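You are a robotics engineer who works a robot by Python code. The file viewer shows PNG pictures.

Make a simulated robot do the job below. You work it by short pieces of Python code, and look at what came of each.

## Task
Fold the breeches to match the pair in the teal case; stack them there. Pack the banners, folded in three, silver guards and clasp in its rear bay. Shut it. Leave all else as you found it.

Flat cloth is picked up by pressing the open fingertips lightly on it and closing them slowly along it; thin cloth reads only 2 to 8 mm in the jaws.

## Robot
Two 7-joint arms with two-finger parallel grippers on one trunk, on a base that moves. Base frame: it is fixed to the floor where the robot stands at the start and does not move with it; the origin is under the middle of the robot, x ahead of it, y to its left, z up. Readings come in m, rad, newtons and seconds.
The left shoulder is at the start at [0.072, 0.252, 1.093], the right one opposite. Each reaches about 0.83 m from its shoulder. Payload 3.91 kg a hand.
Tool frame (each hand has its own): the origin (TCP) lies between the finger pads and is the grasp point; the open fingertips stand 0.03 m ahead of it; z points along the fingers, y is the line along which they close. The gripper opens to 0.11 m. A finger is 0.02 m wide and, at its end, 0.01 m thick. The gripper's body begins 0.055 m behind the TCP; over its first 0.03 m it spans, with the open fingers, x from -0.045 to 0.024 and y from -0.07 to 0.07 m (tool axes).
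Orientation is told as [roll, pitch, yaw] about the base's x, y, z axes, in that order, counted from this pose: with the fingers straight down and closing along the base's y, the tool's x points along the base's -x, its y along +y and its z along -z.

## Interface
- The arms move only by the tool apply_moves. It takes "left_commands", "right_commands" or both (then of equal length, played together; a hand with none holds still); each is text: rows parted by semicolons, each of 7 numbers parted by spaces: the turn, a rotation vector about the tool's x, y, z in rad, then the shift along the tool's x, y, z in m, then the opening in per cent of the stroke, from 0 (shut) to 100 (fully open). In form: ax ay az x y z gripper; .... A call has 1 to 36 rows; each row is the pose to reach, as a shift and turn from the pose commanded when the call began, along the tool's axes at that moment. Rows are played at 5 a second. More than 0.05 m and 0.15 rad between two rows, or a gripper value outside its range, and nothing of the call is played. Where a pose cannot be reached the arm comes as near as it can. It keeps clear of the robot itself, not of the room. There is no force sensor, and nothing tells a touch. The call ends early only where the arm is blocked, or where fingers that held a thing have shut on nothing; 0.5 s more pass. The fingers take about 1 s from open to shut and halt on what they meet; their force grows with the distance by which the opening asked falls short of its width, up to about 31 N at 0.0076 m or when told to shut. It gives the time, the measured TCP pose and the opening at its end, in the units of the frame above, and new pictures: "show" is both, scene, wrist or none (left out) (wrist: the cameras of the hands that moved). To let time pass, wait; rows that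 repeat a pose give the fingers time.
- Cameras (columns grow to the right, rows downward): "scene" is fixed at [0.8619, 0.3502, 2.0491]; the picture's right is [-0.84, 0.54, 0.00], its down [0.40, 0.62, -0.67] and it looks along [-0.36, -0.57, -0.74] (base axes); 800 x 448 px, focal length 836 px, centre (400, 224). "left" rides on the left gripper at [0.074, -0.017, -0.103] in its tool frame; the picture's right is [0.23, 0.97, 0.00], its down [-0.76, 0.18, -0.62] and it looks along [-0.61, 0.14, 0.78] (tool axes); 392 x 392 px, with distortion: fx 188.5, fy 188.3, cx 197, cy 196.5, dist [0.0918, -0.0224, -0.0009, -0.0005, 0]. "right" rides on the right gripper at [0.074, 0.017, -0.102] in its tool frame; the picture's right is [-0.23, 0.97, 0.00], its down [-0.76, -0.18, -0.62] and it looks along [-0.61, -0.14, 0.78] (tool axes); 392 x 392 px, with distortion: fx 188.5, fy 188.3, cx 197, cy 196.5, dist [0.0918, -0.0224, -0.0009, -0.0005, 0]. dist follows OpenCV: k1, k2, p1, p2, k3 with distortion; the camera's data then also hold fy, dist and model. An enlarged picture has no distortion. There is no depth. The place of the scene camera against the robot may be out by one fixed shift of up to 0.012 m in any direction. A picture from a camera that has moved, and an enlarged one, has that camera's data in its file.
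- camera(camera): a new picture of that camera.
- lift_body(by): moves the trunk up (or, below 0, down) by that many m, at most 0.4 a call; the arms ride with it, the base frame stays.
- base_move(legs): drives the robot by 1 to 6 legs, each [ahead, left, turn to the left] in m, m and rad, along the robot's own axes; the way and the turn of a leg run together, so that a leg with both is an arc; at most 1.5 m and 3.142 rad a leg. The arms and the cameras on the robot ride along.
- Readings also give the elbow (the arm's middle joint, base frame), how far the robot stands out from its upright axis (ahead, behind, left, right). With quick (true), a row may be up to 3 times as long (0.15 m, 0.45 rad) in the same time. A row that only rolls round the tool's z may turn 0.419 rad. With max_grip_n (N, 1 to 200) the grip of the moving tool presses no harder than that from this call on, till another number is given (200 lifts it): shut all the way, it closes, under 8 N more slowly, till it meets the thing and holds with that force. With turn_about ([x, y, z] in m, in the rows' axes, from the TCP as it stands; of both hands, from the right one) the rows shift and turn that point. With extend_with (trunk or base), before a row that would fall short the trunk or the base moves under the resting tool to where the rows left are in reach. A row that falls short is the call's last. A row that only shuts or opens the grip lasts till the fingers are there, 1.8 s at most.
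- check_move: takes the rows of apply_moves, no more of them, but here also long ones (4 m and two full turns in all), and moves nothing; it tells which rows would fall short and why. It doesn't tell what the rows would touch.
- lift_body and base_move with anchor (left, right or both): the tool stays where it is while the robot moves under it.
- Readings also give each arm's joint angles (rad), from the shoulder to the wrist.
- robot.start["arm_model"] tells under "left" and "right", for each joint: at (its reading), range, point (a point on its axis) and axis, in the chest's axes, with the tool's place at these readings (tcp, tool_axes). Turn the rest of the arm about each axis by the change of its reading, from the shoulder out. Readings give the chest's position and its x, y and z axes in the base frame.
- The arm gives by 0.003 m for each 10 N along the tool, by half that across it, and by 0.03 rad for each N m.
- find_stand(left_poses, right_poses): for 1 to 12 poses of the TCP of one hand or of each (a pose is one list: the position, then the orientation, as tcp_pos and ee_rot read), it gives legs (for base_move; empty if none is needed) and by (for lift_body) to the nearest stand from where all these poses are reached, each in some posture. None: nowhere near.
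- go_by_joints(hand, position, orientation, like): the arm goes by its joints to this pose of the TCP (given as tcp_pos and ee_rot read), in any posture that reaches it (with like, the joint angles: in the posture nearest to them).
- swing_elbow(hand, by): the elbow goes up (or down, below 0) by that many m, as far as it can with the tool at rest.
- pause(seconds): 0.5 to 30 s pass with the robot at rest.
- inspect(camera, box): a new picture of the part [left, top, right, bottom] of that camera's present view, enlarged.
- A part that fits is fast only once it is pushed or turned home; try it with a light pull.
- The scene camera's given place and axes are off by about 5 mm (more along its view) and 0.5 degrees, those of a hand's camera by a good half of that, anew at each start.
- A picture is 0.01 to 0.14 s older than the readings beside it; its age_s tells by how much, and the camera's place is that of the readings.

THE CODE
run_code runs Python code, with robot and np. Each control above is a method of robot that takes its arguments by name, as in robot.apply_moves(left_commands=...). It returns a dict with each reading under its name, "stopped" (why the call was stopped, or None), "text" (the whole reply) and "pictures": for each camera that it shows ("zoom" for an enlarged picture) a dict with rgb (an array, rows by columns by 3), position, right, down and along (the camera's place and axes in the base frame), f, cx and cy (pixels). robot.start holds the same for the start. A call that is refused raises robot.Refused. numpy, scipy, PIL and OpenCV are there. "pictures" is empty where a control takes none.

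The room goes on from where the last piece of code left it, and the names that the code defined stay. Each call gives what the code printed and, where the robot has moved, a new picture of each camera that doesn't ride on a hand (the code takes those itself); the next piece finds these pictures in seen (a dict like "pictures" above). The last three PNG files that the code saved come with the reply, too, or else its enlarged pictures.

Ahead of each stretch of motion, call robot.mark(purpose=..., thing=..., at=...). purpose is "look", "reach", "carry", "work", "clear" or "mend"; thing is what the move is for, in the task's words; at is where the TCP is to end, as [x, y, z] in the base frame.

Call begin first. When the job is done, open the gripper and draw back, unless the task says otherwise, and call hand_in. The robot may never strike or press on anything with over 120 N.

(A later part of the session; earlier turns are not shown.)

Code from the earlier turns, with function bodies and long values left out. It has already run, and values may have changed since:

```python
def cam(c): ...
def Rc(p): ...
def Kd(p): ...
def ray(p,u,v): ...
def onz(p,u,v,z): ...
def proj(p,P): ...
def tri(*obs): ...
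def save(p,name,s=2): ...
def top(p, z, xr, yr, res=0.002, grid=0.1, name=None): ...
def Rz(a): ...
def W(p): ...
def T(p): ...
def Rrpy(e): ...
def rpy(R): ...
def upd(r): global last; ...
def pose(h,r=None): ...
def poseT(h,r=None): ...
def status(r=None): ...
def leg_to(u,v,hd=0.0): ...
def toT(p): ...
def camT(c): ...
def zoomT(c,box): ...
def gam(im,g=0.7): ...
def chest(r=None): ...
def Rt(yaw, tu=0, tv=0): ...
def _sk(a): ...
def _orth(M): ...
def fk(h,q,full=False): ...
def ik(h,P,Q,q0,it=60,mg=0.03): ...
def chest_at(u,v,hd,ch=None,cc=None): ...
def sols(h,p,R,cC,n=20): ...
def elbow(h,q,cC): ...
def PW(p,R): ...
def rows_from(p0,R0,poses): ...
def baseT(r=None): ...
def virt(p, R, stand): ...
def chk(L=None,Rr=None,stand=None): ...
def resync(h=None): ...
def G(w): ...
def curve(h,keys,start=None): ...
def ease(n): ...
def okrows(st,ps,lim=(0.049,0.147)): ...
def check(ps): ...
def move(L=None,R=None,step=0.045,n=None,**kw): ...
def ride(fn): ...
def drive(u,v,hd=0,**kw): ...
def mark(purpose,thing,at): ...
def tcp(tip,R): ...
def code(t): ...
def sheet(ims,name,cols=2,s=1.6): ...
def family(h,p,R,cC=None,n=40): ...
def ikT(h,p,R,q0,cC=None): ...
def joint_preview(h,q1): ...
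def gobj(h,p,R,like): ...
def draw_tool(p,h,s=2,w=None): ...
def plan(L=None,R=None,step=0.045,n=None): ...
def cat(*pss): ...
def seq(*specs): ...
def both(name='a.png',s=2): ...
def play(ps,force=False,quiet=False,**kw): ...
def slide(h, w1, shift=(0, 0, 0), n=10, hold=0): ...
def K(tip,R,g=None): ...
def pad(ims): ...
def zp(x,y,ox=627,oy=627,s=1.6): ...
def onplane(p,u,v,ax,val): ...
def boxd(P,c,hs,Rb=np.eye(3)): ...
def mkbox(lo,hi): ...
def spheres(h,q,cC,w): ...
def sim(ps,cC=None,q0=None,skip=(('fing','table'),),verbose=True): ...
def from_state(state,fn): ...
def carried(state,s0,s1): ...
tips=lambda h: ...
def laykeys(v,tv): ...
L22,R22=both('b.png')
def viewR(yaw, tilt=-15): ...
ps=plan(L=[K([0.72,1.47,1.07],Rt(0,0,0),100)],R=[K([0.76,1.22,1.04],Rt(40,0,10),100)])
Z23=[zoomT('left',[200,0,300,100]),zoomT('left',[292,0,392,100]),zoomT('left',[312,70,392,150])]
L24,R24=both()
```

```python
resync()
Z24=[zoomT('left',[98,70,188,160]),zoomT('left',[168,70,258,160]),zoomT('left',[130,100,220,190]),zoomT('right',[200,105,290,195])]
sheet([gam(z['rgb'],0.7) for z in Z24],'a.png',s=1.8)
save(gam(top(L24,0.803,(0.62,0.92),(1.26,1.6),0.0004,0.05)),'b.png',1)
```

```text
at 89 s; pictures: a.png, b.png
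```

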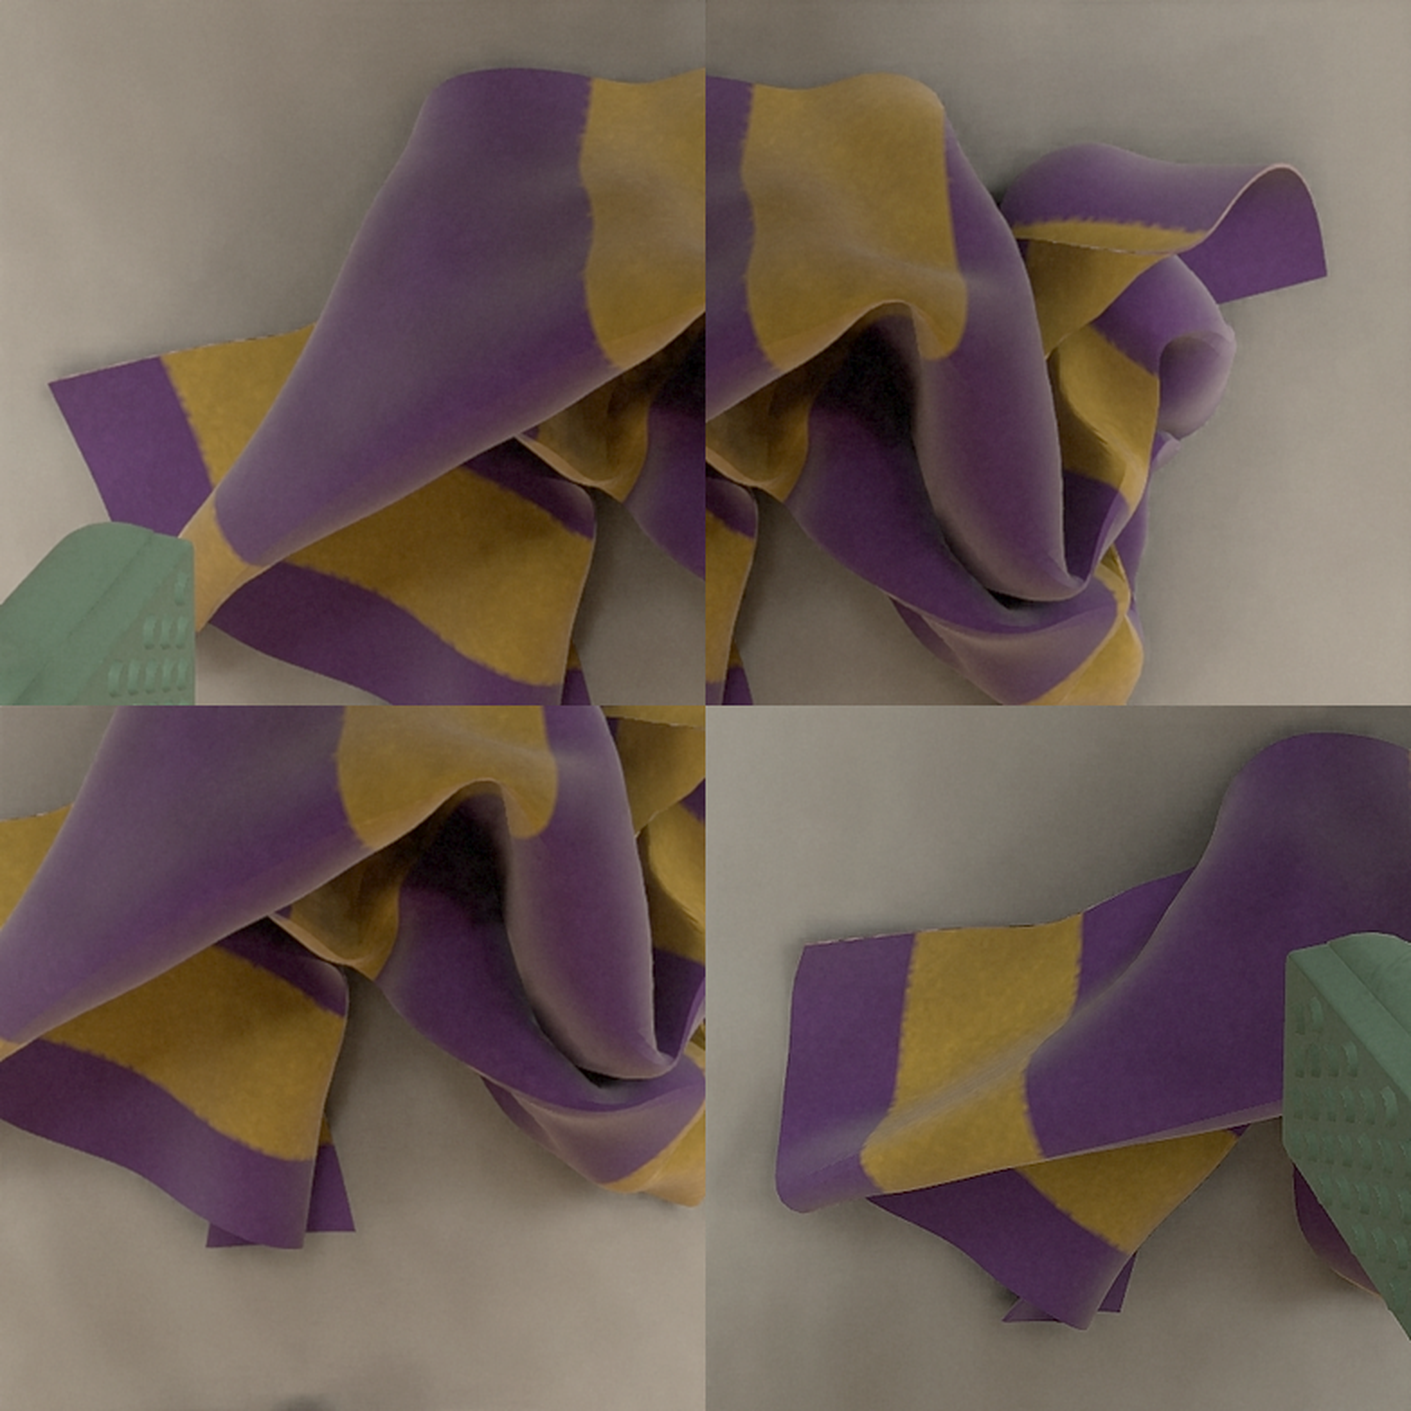

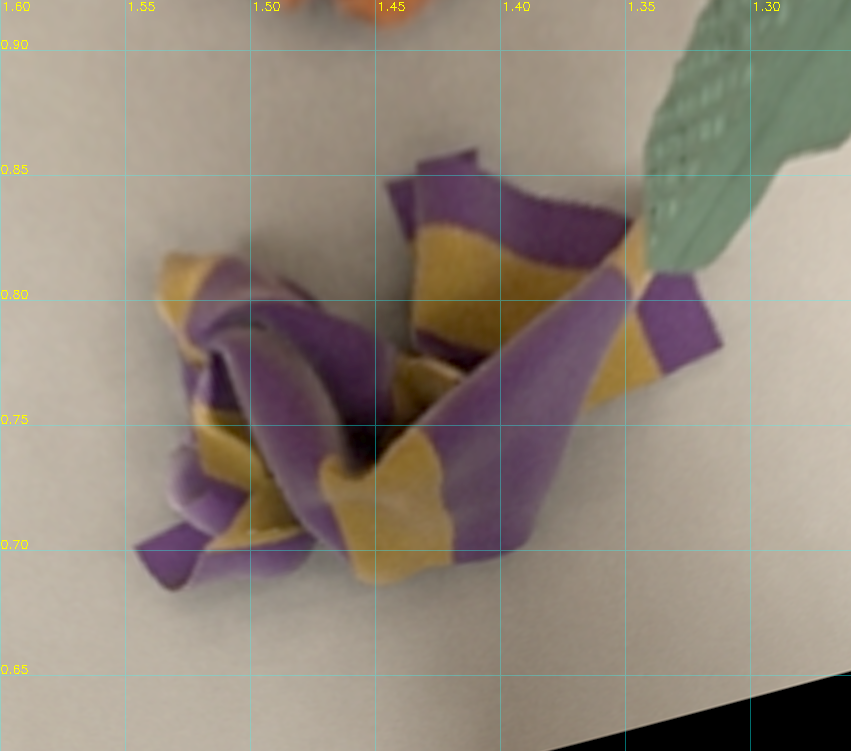

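```python
def sp(Z,i,x,y,s=1.8,cols=2):
    w=392*s;return (Z[i],(x-(i%cols)*w)/s,(y-(i//cols)*w)/s)
A,res=tri(sp(Z23,0,66,473),sp(Z24,0,48,383),sp(Z24,3,804,945));print('A',A,res)
print('A by left only',tri(sp(Z23,0,66,473),sp(Z24,0,48,383)))
print('stripe1 long edge',tri(sp(Z23,0,83,345),sp(Z24,0,161,356),sp(Z24,3,916,934)))
print('stripe1b long edge',tri(sp(Z23,0,107,125),sp(Z24,3,1082,914)))
print('ridge end',tri(sp(Z23,0,300,540),sp(Z24,3,795,1212)))
print('B',tri(sp(Z23,0,653,46),sp(Z24,2,355,1231),sp(Z24,3,1120,1311)))
print('short edge pt',onz(*sp(Z23,0,200,503),0.801))
Rp=Rt(80)
ps=plan(L=[K([0.785,1.36,0.90],Rt(70),G(0.028)),K([0.794,1.338,0.83],Rp,G(0.028))],R=[K([0.66,1.05,1.0],Rt(35,0,20),G(0.05))])
sim(ps);print(check(ps)['text'])
```

```text
A [0.7784 1.3119 0.807 ] [0.0014, 0.0012, 0.0026]
A by left only (array([0.7797, 1.3118, 0.8072]), [0.0001, 0.0001])
stripe1 long edge (array([0.7676, 1.3357, 0.8058]), [0.0014, 0.0009, 0.0022])
stripe1b long edge (array([0.7499, 1.371 , 0.8046]), [0.0014, 0.0014])
ridge end (array([0.8329, 1.3316, 0.8255]), [0.0013, 0.0013])
B (array([0.8464, 1.4466, 0.8034]), [0.0008, 0.0001, 0.0008])
short edge pt [0.8143 1.3243 0.801 ]
  left ikerr 0.000 close: [('body-table', (0.117, 11)), ('wrist-table', (0.124, 11)), ('cam-table', (0.144, 11))] elb end [0.66 1.6  1.13] q end [ 2.23  0.26 -1.91  1.48  1.74 -1.28  2.58] lim [0.47 0.66 0.65 0.64 0.94 0.35 0.42]
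  right ikerr 0.000 close: [('upper-table', (0.257, 9)), ('body-table', (0.259, 11)), ('fore-table', (0.269, 11))] elb end [0.47 0.75 1.13] q end [ 2.24  1.17 -1.39  2.13 -1.15  1.52 -2.76] lim [0.65 0.87 1.06 0.38 1.56 0.45 0.24]
every row is in reach
at 89 s; pictures: scene
```

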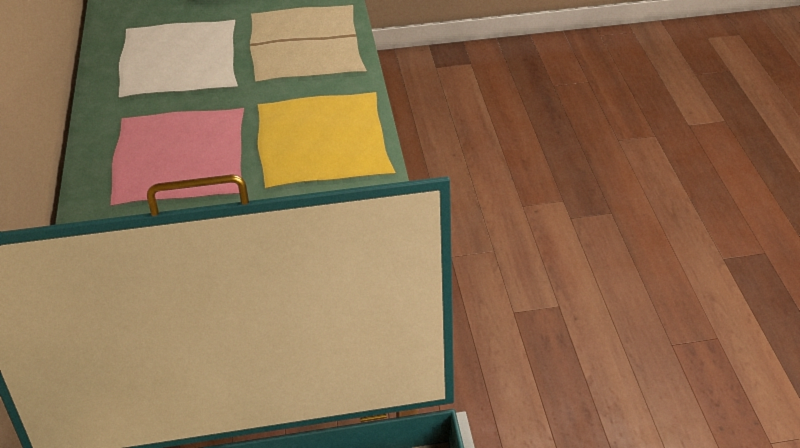

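```python
Rp=Rt(90)
ps=plan(L=[K([0.77,1.35,0.91],Rt(75),G(0.027)),K([0.785,1.326,0.84],Rp,G(0.027)),K([0.785,1.326,0.812],Rp)],R=[K([0.70,1.08,1.04],Rt(-35,0,40),G(0.06)),K([0.68,1.0,1.08],Rt(-90,0,72),G(0.06))])
sim(ps);print(check(ps)['text'])
mark('reach','purple banner',[0.785,1.326,0.842])
play(ps)
L25,R25=both()
z=zoomT('left',[130,90,270,230]);save(draw_tool(z,'left',2),'b.png',1)
```

```text
left ikerr 0.000 close: [('body-table', (0.099, 18)), ('wrist-table', (0.106, 18)), ('cam-table', (0.126, 18))] elb end [0.66 1.59 1.13] q end [ 2.22  0.22 -1.95  1.48  1.73 -1.23  2.79] lim [0.47 0.63 0.61 0.63 0.93 0.35 0.21]
  right ikerr 0.000 close: [('upper-table', (0.25, 17)), ('fore-table', (0.25, 17)), ('body-table', (0.253, 12))] elb end [0.38 0.72 1.1 ] q end [ 2.12  1.45 -1.45  1.81 -0.34  1.29 -1.32] lim [0.65 0.87 1.07 0.57 1.58 0.45 0.57]
every row is in reach
left at [0.7848 1.3253 0.8425] err mm [-0.2 -0.7  0.5] rot err 0.002 w 0.0273 q [ 2.21  0.22 -1.95  1.48  1.73 -1.24  2.79] elb [0.66 1.59 1.13]
right at [0.6795 0.9714 1.09  ] err mm [-0.5 -0.   0.7] rot err 0.005 w 0.0605 q [ 2.11  1.45 -1.44  1.81 -0.34  1.29 -1.32] elb [0.38 0.72 1.11]
rows 19 t 93.7 chest z 1.1107
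at 94 s; pictures: scene, a.png, b.png
```

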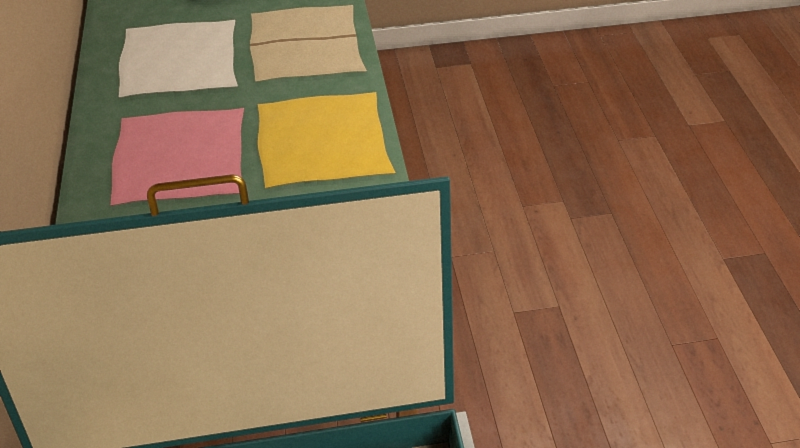

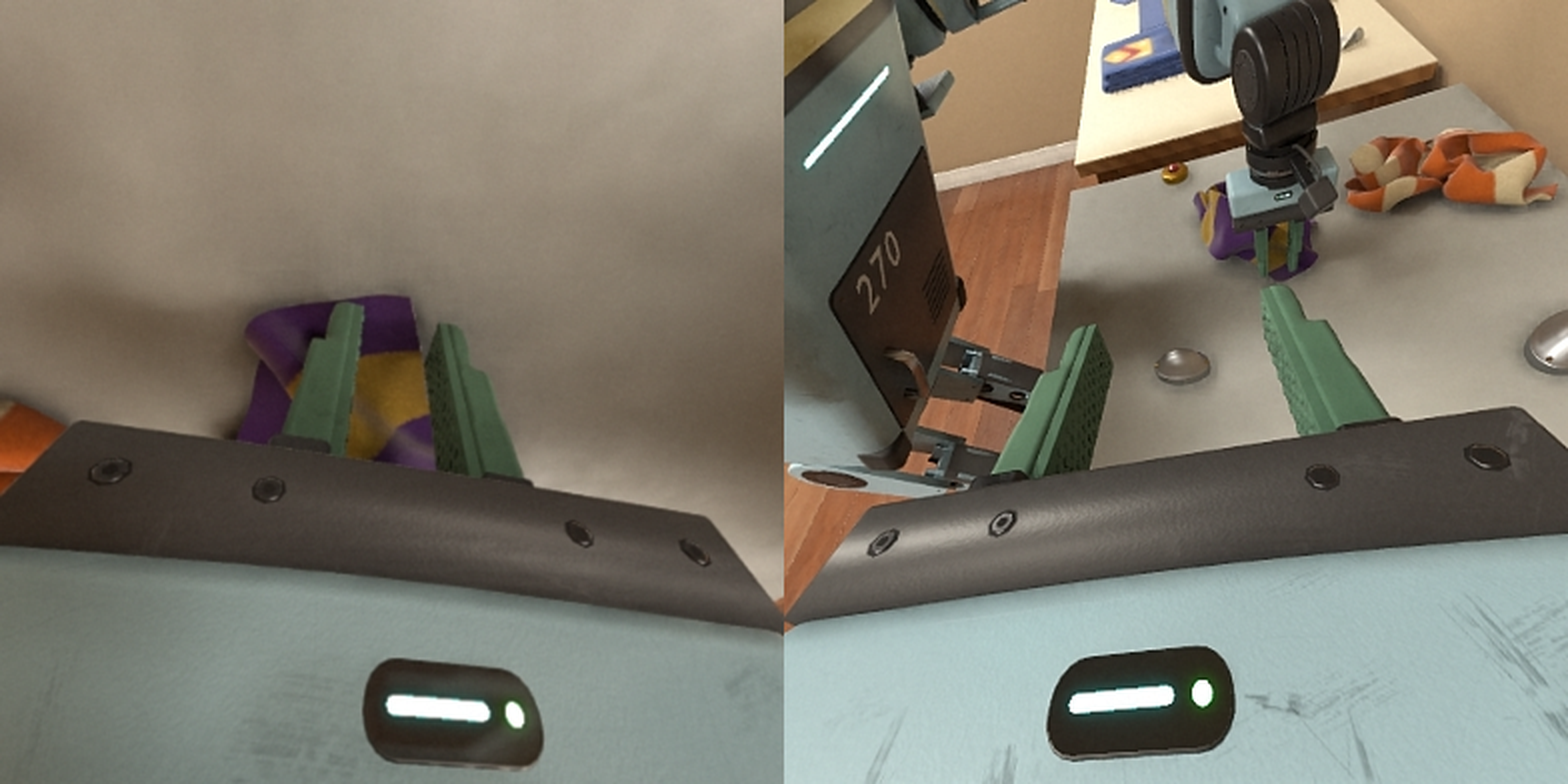

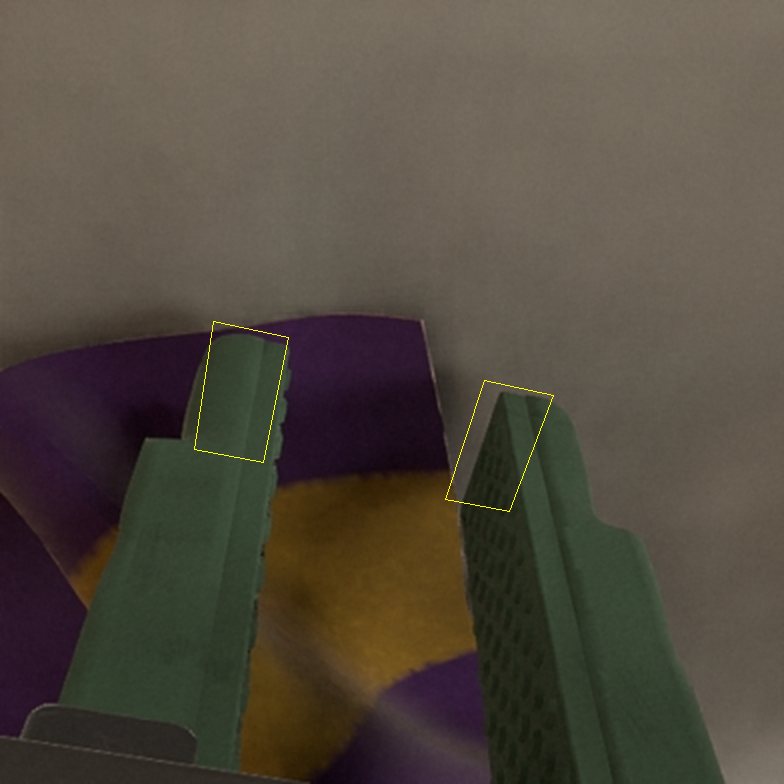

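```python
Z25=[zoomT('right',[140,0,215,75]),zoomT('right',[250,0,330,80]),zoomT('right',[200,85,275,160]),zoomT('right',[278,30,392,144])]
sheet([gam(z['rgb'],0.85) for z in Z25],'a.png',s=1.8)
for px in [(423,321),(447,470),(200,331),(0,372)]:
    print(px,onz(z,px[0]/2,px[1]/2,0.801),onz(z,px[0]/2,px[1]/2,0.806))
```

```text
(423, 321) [0.7798 1.3139 0.801 ] [0.7805 1.3118 0.806 ]
(447, 470) [0.7697 1.3373 0.801 ] [0.7708 1.3343 0.806 ]
(200, 331) [0.8108 1.3227 0.801 ] [0.8104 1.3202 0.806 ]
(0, 372) [0.8388 1.3359 0.801 ] [0.8375 1.333  0.806 ]
at 94 s; pictures: a.png
```

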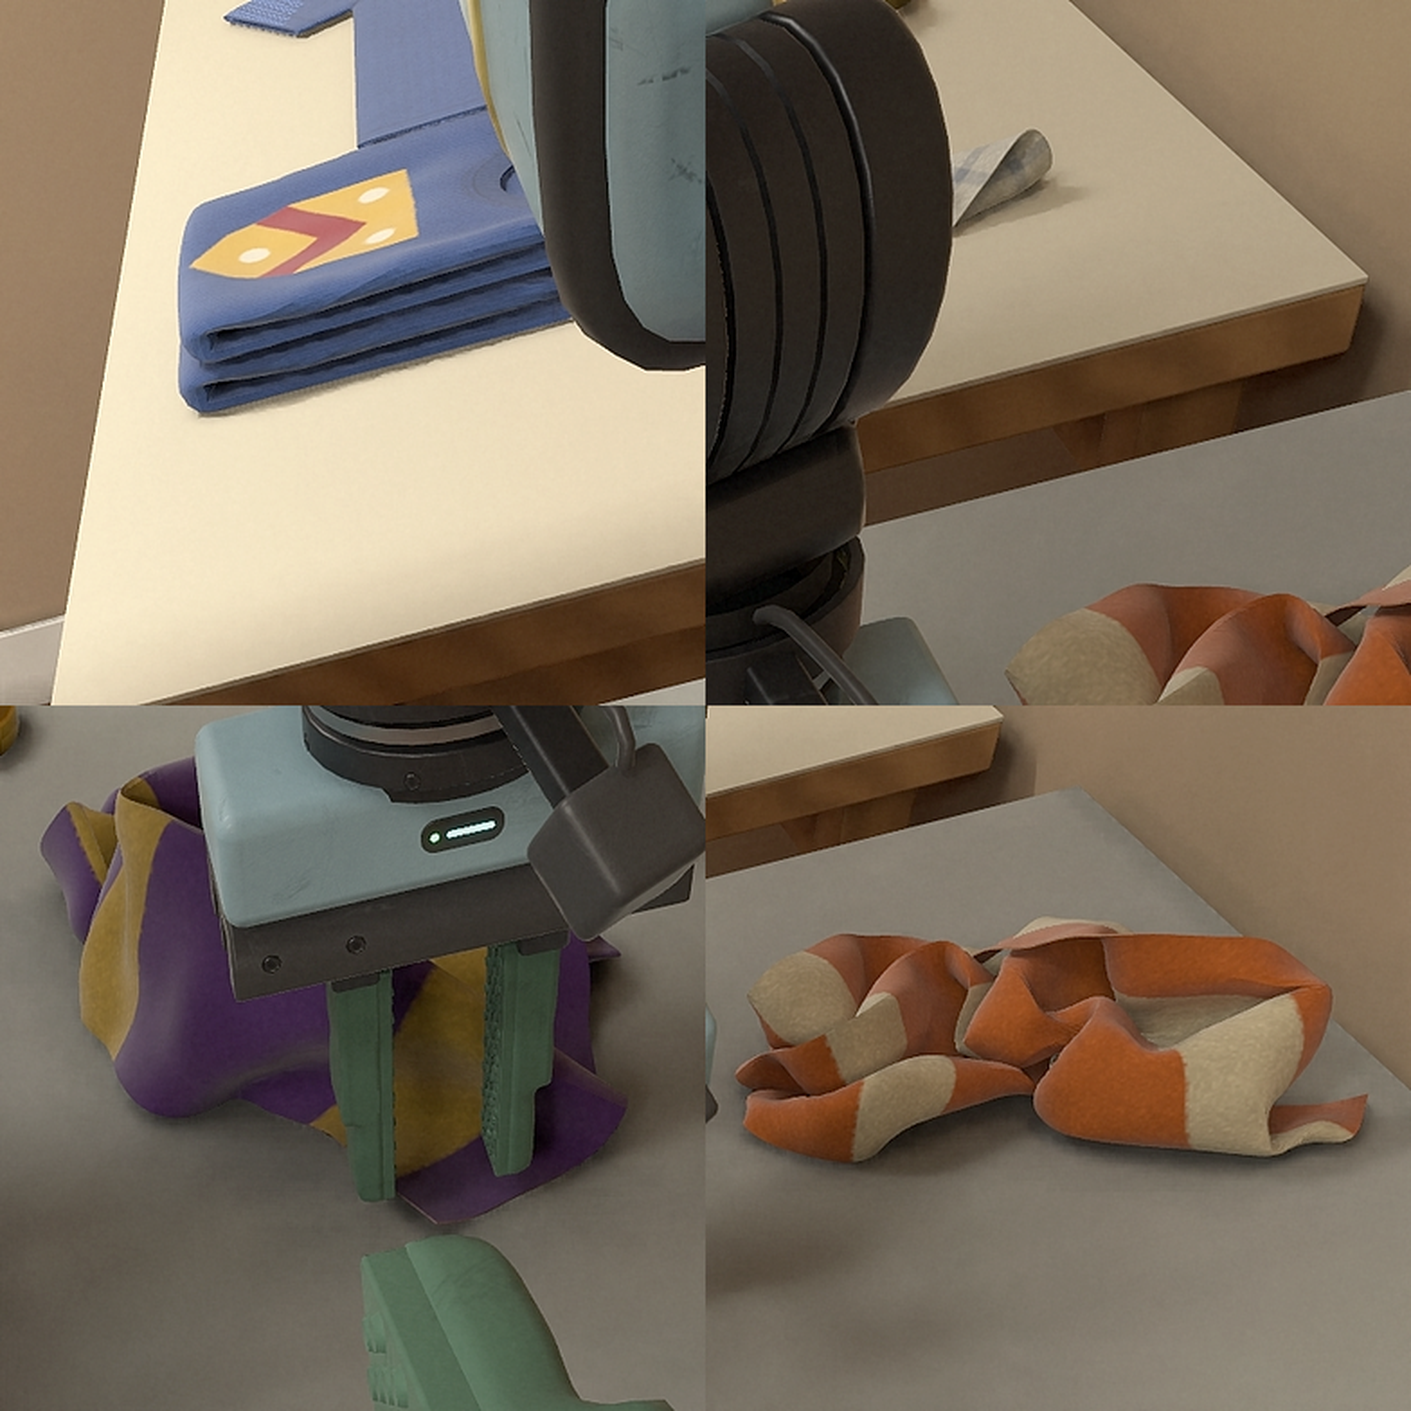

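```python
resync()
mark('reach','purple banner',[0.793,1.337,0.826])
move(L=[K([0.792,1.335,0.807],Rp),K([0.793,1.337,0.7962],Rp)],step=0.008)
L26,R26=both('b.png')
mark('work','purple banner',[0.793,1.337,0.826])
play({'left':slide('left',0,(0,0,0),7,2)})
sheet([gam(z['rgb'],0.75) for z in [zoomT('left',[140,110,260,230]),zoomT('right',[215,95,275,155])]],'a.png',s=2)
```

```text
left at [0.7933 1.3375 0.8291] err mm [0.3 0.5 2.9] rot err 0.004 w 0.0273 q [ 2.18  0.24 -1.96  1.46  1.71 -1.22  2.76] elb [0.66 1.6  1.12]
rows 4 t 94.8 chest z 1.1108
left at [0.7935 1.3369 0.8292] err mm [ 0.5 -0.1  3. ] rot err 0.007 w 0.0 q [ 2.18  0.24 -1.95  1.46  1.7  -1.22  2.76] elb [0.66 1.6  1.12]
rows 9 t 98.8 chest z 1.1107
at 99 s; pictures: scene, b.png, a.png
```

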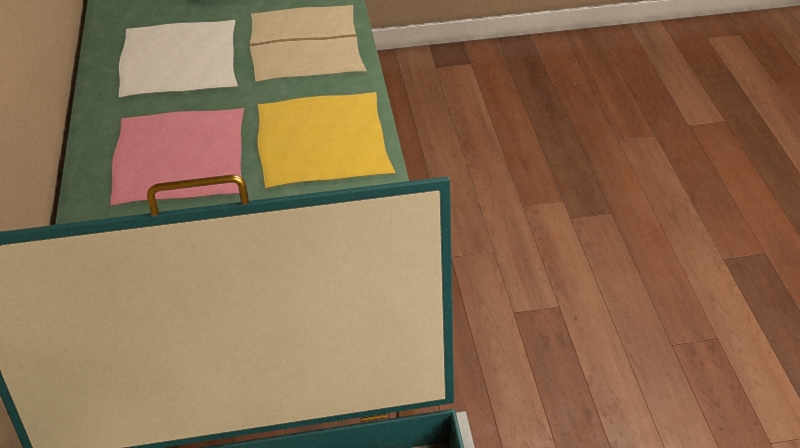

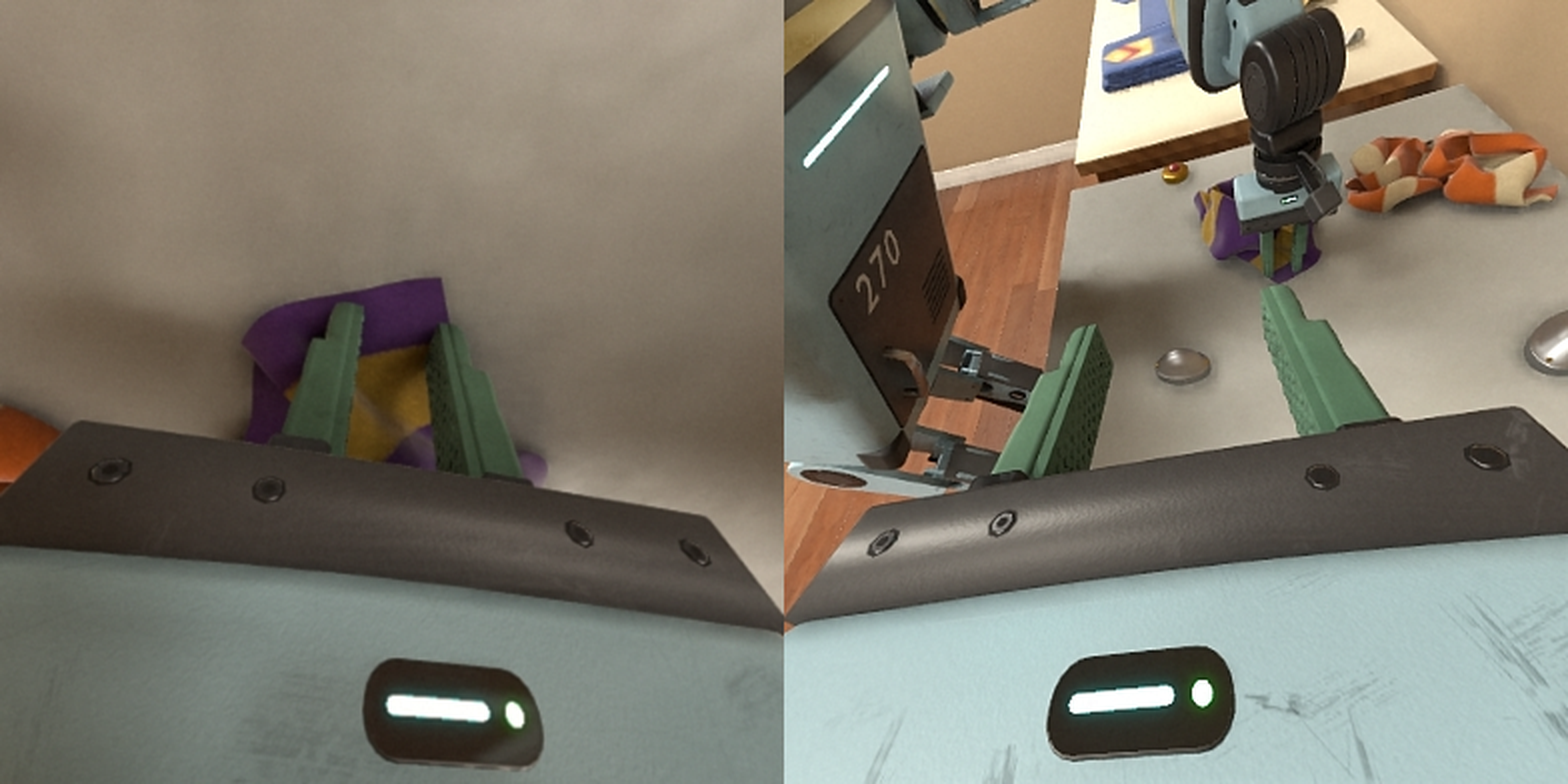

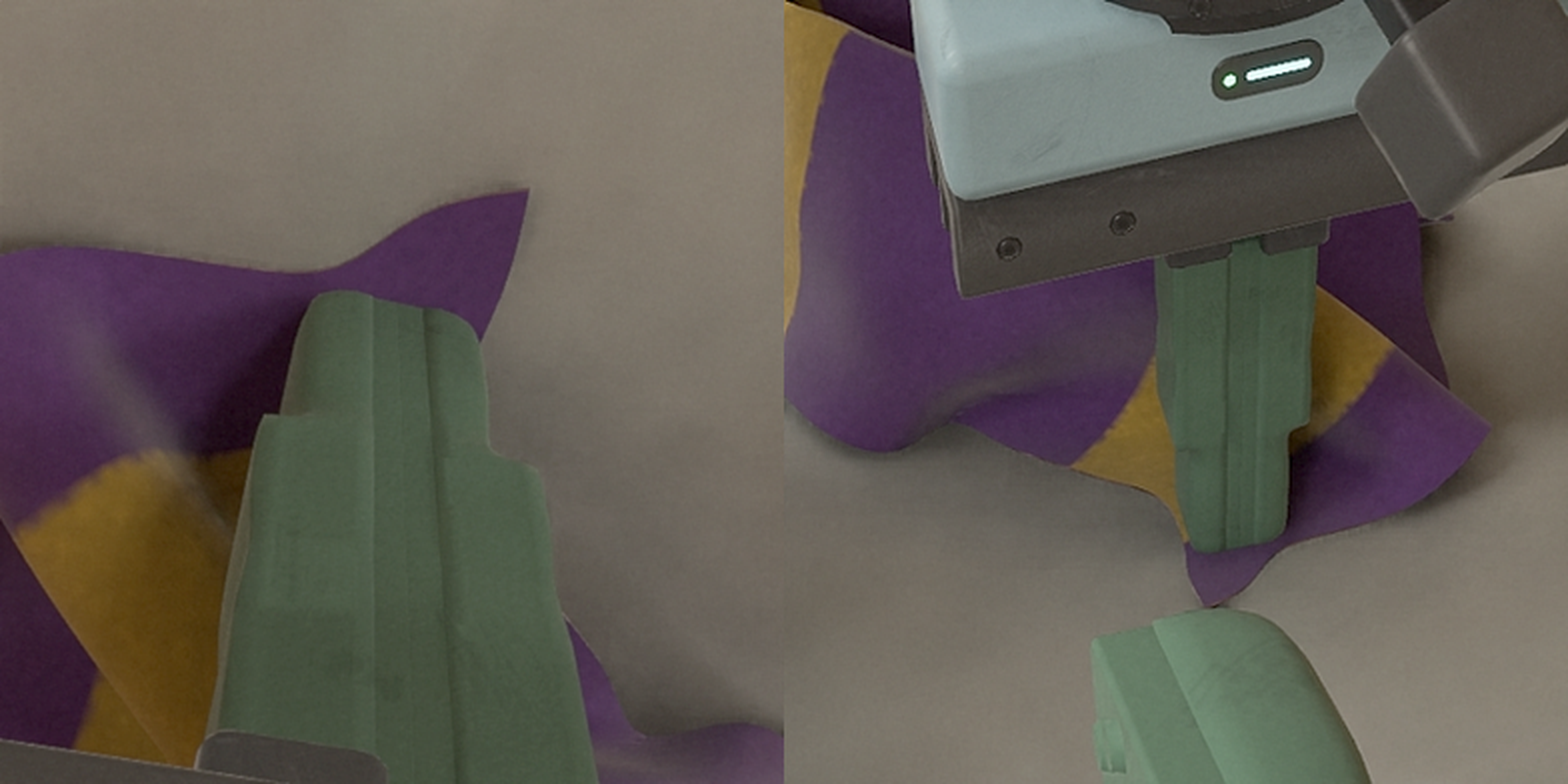

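```python
mark('mend','purple banner',[0.795,1.335,0.875])
move(L=[K([0.795,1.335,0.845],Rp)],step=0.02)
sheet([gam(z['rgb'],0.75) for z in [zoomT('left',[110,70,270,230]),zoomT('right',[205,85,285,165])]],'a.png',s=2)
```

```text
left at [0.7955 1.335  0.8754] err mm [ 0.5 -0.   0.4] rot err 0.007 w 0.0 q [ 2.27  0.25 -1.92  1.48  1.78 -1.28  2.75] elb [0.65 1.6  1.15]
rows 4 t 100.2 chest z 1.1076
at 100 s; pictures: scene, a.png
```

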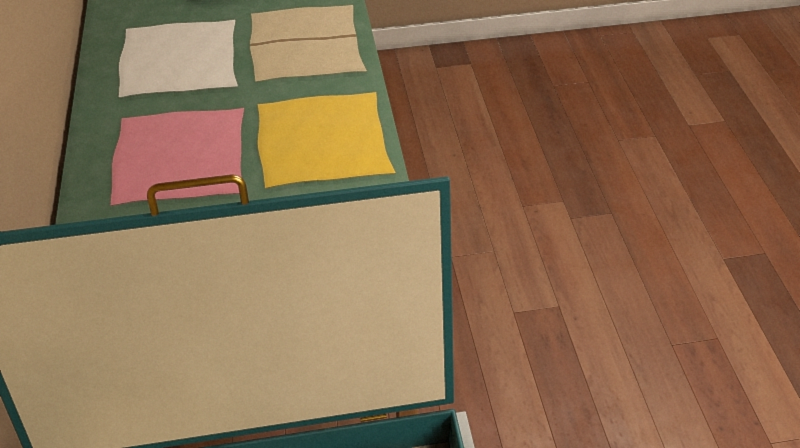

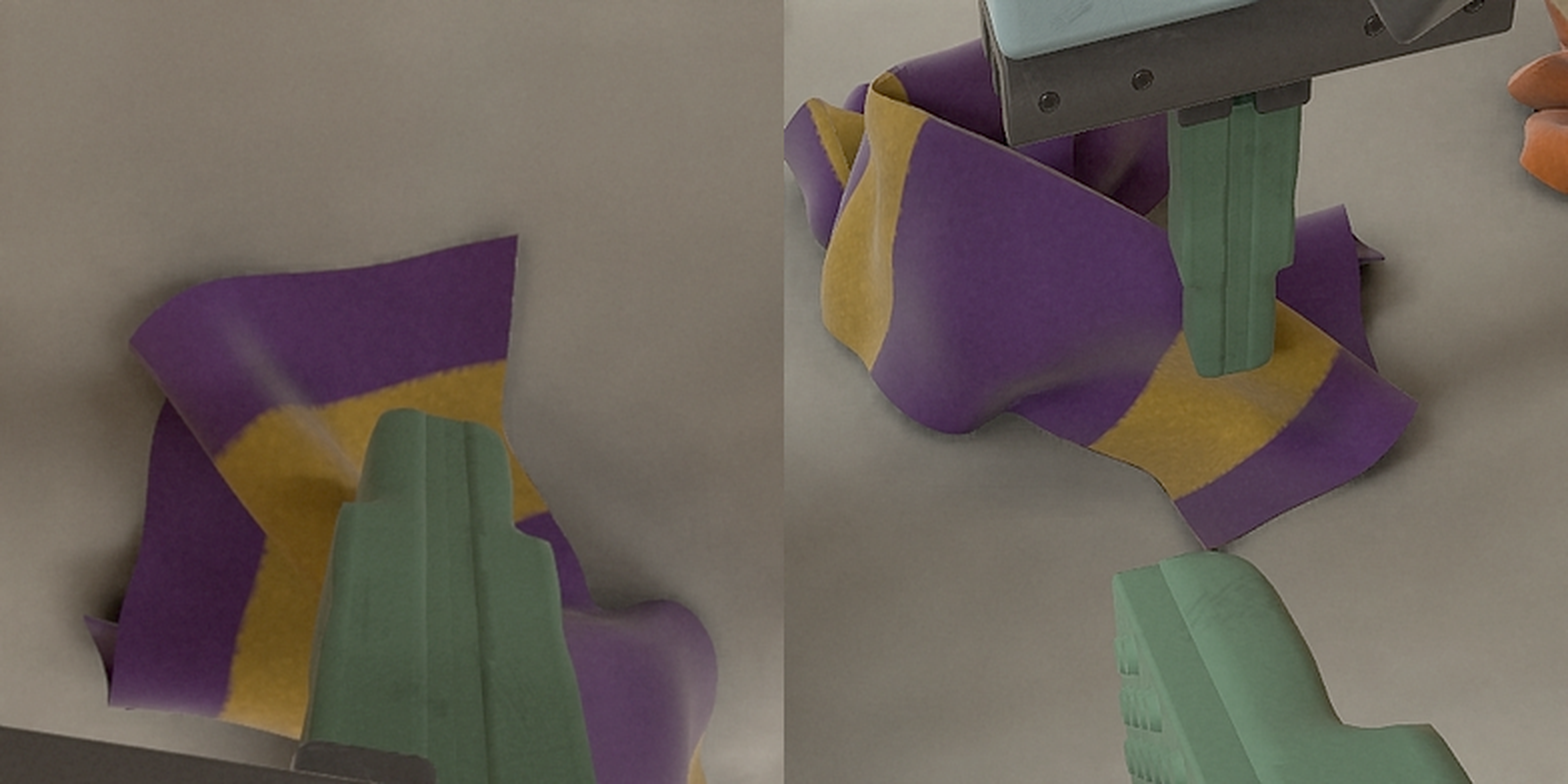

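```python
resync()
za=zoomT('left',[110,70,270,230]);zb=zoomT('right',[205,85,285,165])
print('A',tri((za,518/2,235/2),(zb,(1212-784)/2,548/2)))
print('long edge stripe start',tri((za,506/2,359/2),(zb,(1174-784)/2,499/2)))
print('long edge stripe end',tri((za,548/2,512/2),(zb,(1090-784)/2,447/2)))
print('ridge end',tri((za,130/2,342/2),(zb,(1418-784)/2,402/2)))
for px in [(518,235),(506,359),(504,425),(548,512),(350,268),(220,277)]: print(px,onz(za,px[0]/2,px[1]/2,0.803))
save(gam(top(za,0.803,(0.72,0.87),(1.29,1.42),0.0002,0.02)),'a.png',1)
```

```text
A (array([0.7855, 1.3064, 0.8068]), [0.0013, 0.0013])
long edge stripe start (array([0.7804, 1.3296, 0.8062]), [0.0006, 0.0006])
long edge stripe end (array([0.7619, 1.3611, 0.8051]), [0.0008, 0.0008])
ridge end (array([0.8503, 1.3394, 0.8127]), [0.0013, 0.0013])
(518, 235) [0.7837 1.3081 0.803 ]
(506, 359) [0.7793 1.3312 0.803 ]
(504, 425) [0.7758 1.345  0.803 ]
(548, 512) [0.7606 1.363  0.803 ]
(350, 268) [0.8122 1.3207 0.803 ]
(220, 277) [0.8354 1.3278 0.803 ]
at 100 s; pictures: a.png
```

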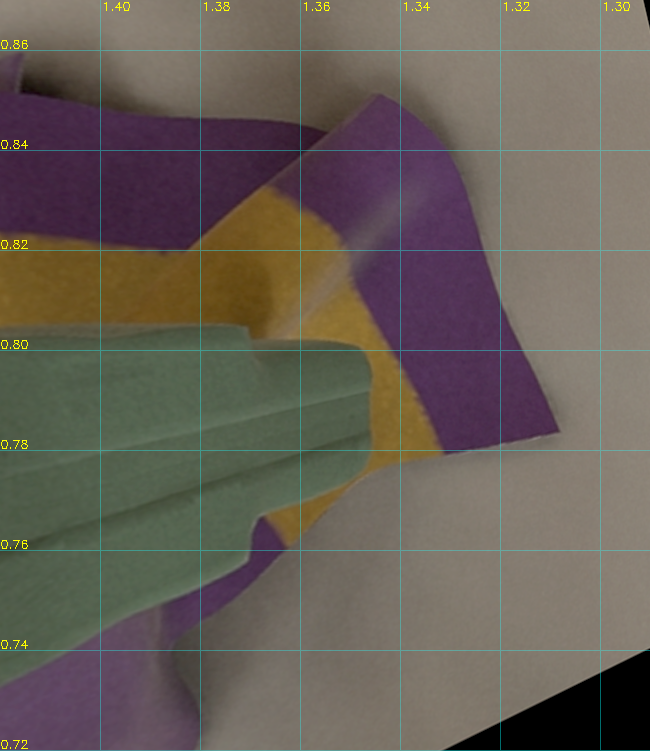

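```python
Rp=Rt(23,-0.8,1.8)
mark('reach','purple banner',[0.791,1.3326,0.826])
play(seq(dict(L=[K([0.791,1.3326,0.825],Rp,G(0.052))]),dict(L=[K([0.791,1.3326,0.7962],Rp)],step=0.012)))
a=zoomT('left',[120,100,280,260]);b=zoomT('right',[205,85,285,165])
mark('work','purple banner',[0.791,1.3326,0.826])
play({'left':slide('left',0,(0,0,0),11,2)})
sheet([gam(z['rgb'],0.75) for z in [a,b,zoomT('left',[120,100,280,260]),zoomT('right',[205,85,285,165])]],'a.png',s=1.7)
```

```text
left at [0.7904 1.3324 0.8292] err mm [-1.   0.7  3. ] rot err 0.004 w 0.0515 q [ 2.15  0.22 -1.9   1.43  1.68 -1.3   1.6 ] elb [0.66 1.59 1.11]
rows 13 t 103.1 chest z 1.1088
left at [0.7911 1.3321 0.829 ] err mm [-0.3  0.4  2.8] rot err 0.008 w 0.002 q [ 2.15  0.22 -1.9   1.42  1.68 -1.31  1.6 ] elb [0.66 1.59 1.11]
rows 13 t 107.5 chest z 1.1086
at 108 s; pictures: scene, a.png
```

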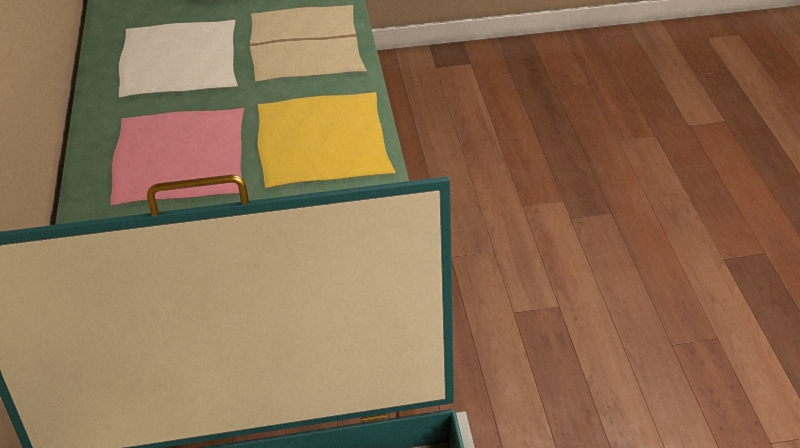

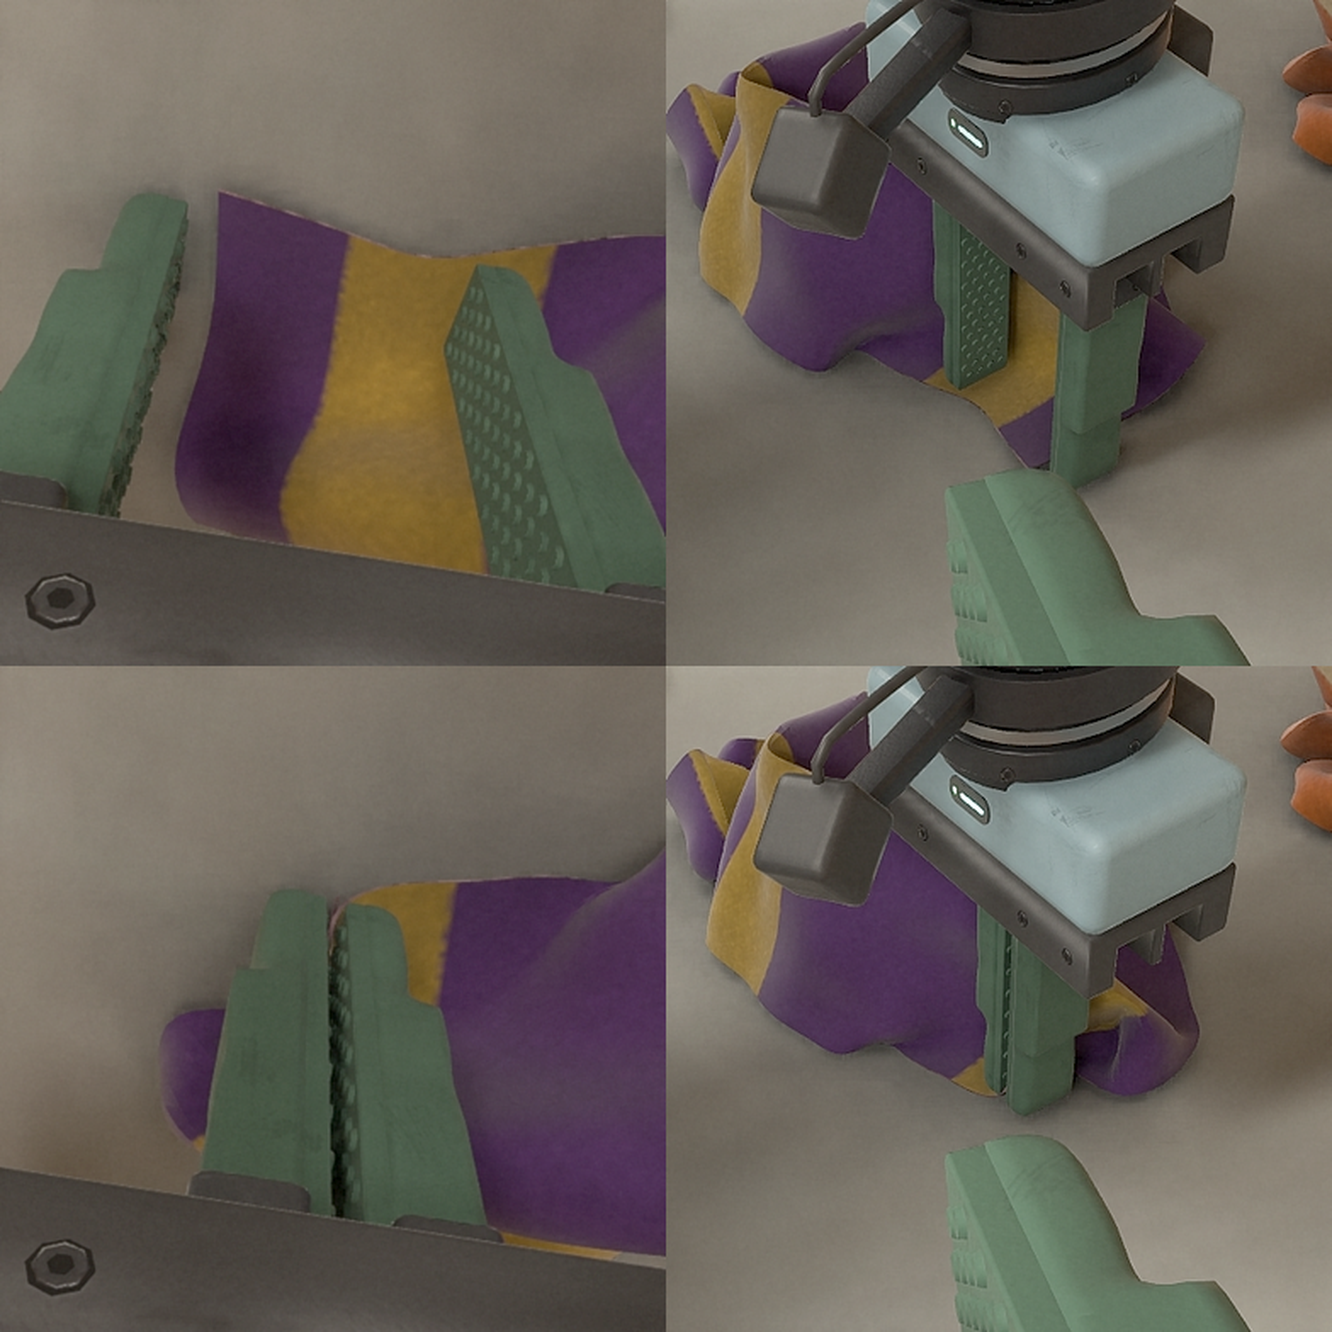

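```python
ps=plan(L=[K([0.79,1.335,0.88],Rt(20,0,2)),K([0.77,1.345,1.08],Rt(-25,15,0)),K([0.73,1.33,1.28],Rt(-80,35,0))],R=[K([0.70,1.03,1.10],Rt(-90,0,88),G(0.06))],step=0.04)
sim(ps);print(check(ps)['text'])
mark('carry','purple banner',[0.713,1.33,1.305])
play(ps)
L27,R27=both()
```

```text
left ikerr 0.000 close: [('body-table', (0.101, 0)), ('wrist-table', (0.11, 0)), ('cam-table', (0.13, 0))] elb end [0.55 1.61 1.34] q end [ 2.89  0.28 -1.41  1.52  1.74 -1.79 -0.11] lim [0.08 0.63 0.68 0.86 1.07 0.21 1.41]
  right ikerr 0.000 close: [('upper-table', (0.239, 17)), ('fore-table', (0.239, 17)), ('wrist-table', (0.259, 17))] elb end [0.4  0.72 1.1 ] q end [ 2.01  1.39 -1.45  1.79 -0.06  1.18 -1.51] lim [0.86 1.11 1.11 0.7  2.53 0.72 1.49]
every row is in reach
left at [0.7144 1.3277 1.3046] err mm [ 1.6 -2.3  0. ] rot err 0.01 w 0.002 q [ 2.89  0.27 -1.41  1.51  1.74 -1.8  -0.11] elb [0.56 1.6  1.34]
right at [0.7004 0.9998 1.1006] err mm [ 0.4 -0.3 -0.4] rot err 0.003 w 0.0605 q [ 2.    1.39 -1.44  1.79 -0.06  1.18 -1.51] elb [0.41 0.72 1.09]
rows 18 t 111.6 chest z 1.1086
at 112 s; pictures: scene, a.png
```

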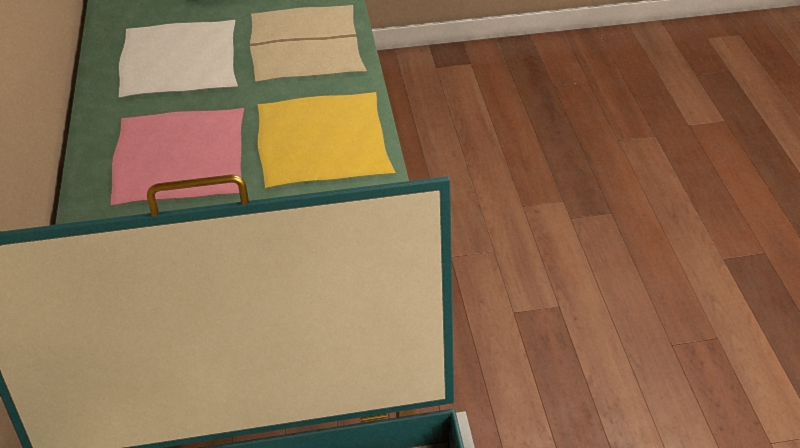

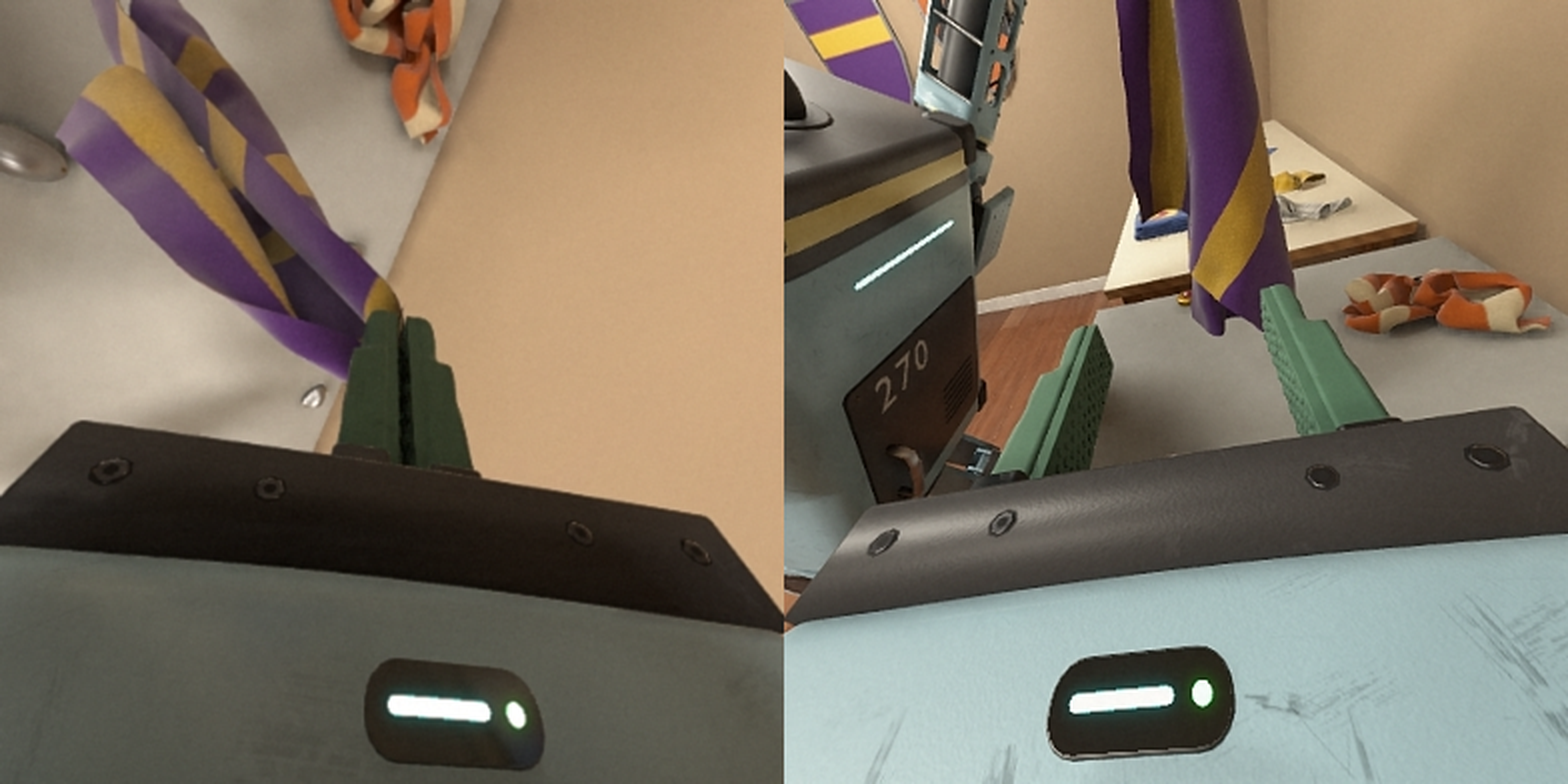

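```python
Z27=[zoomT('right',[0,0,90,90]),zoomT('right',[145,40,245,140]),zoomT('left',[15,15,135,135]),zoomT('right',[170,90,270,190])]
sheet([gam(z['rgb'],0.75) for z in Z27],'a.png',s=1.8)
```

```text
at 115 s; pictures: a.png
```

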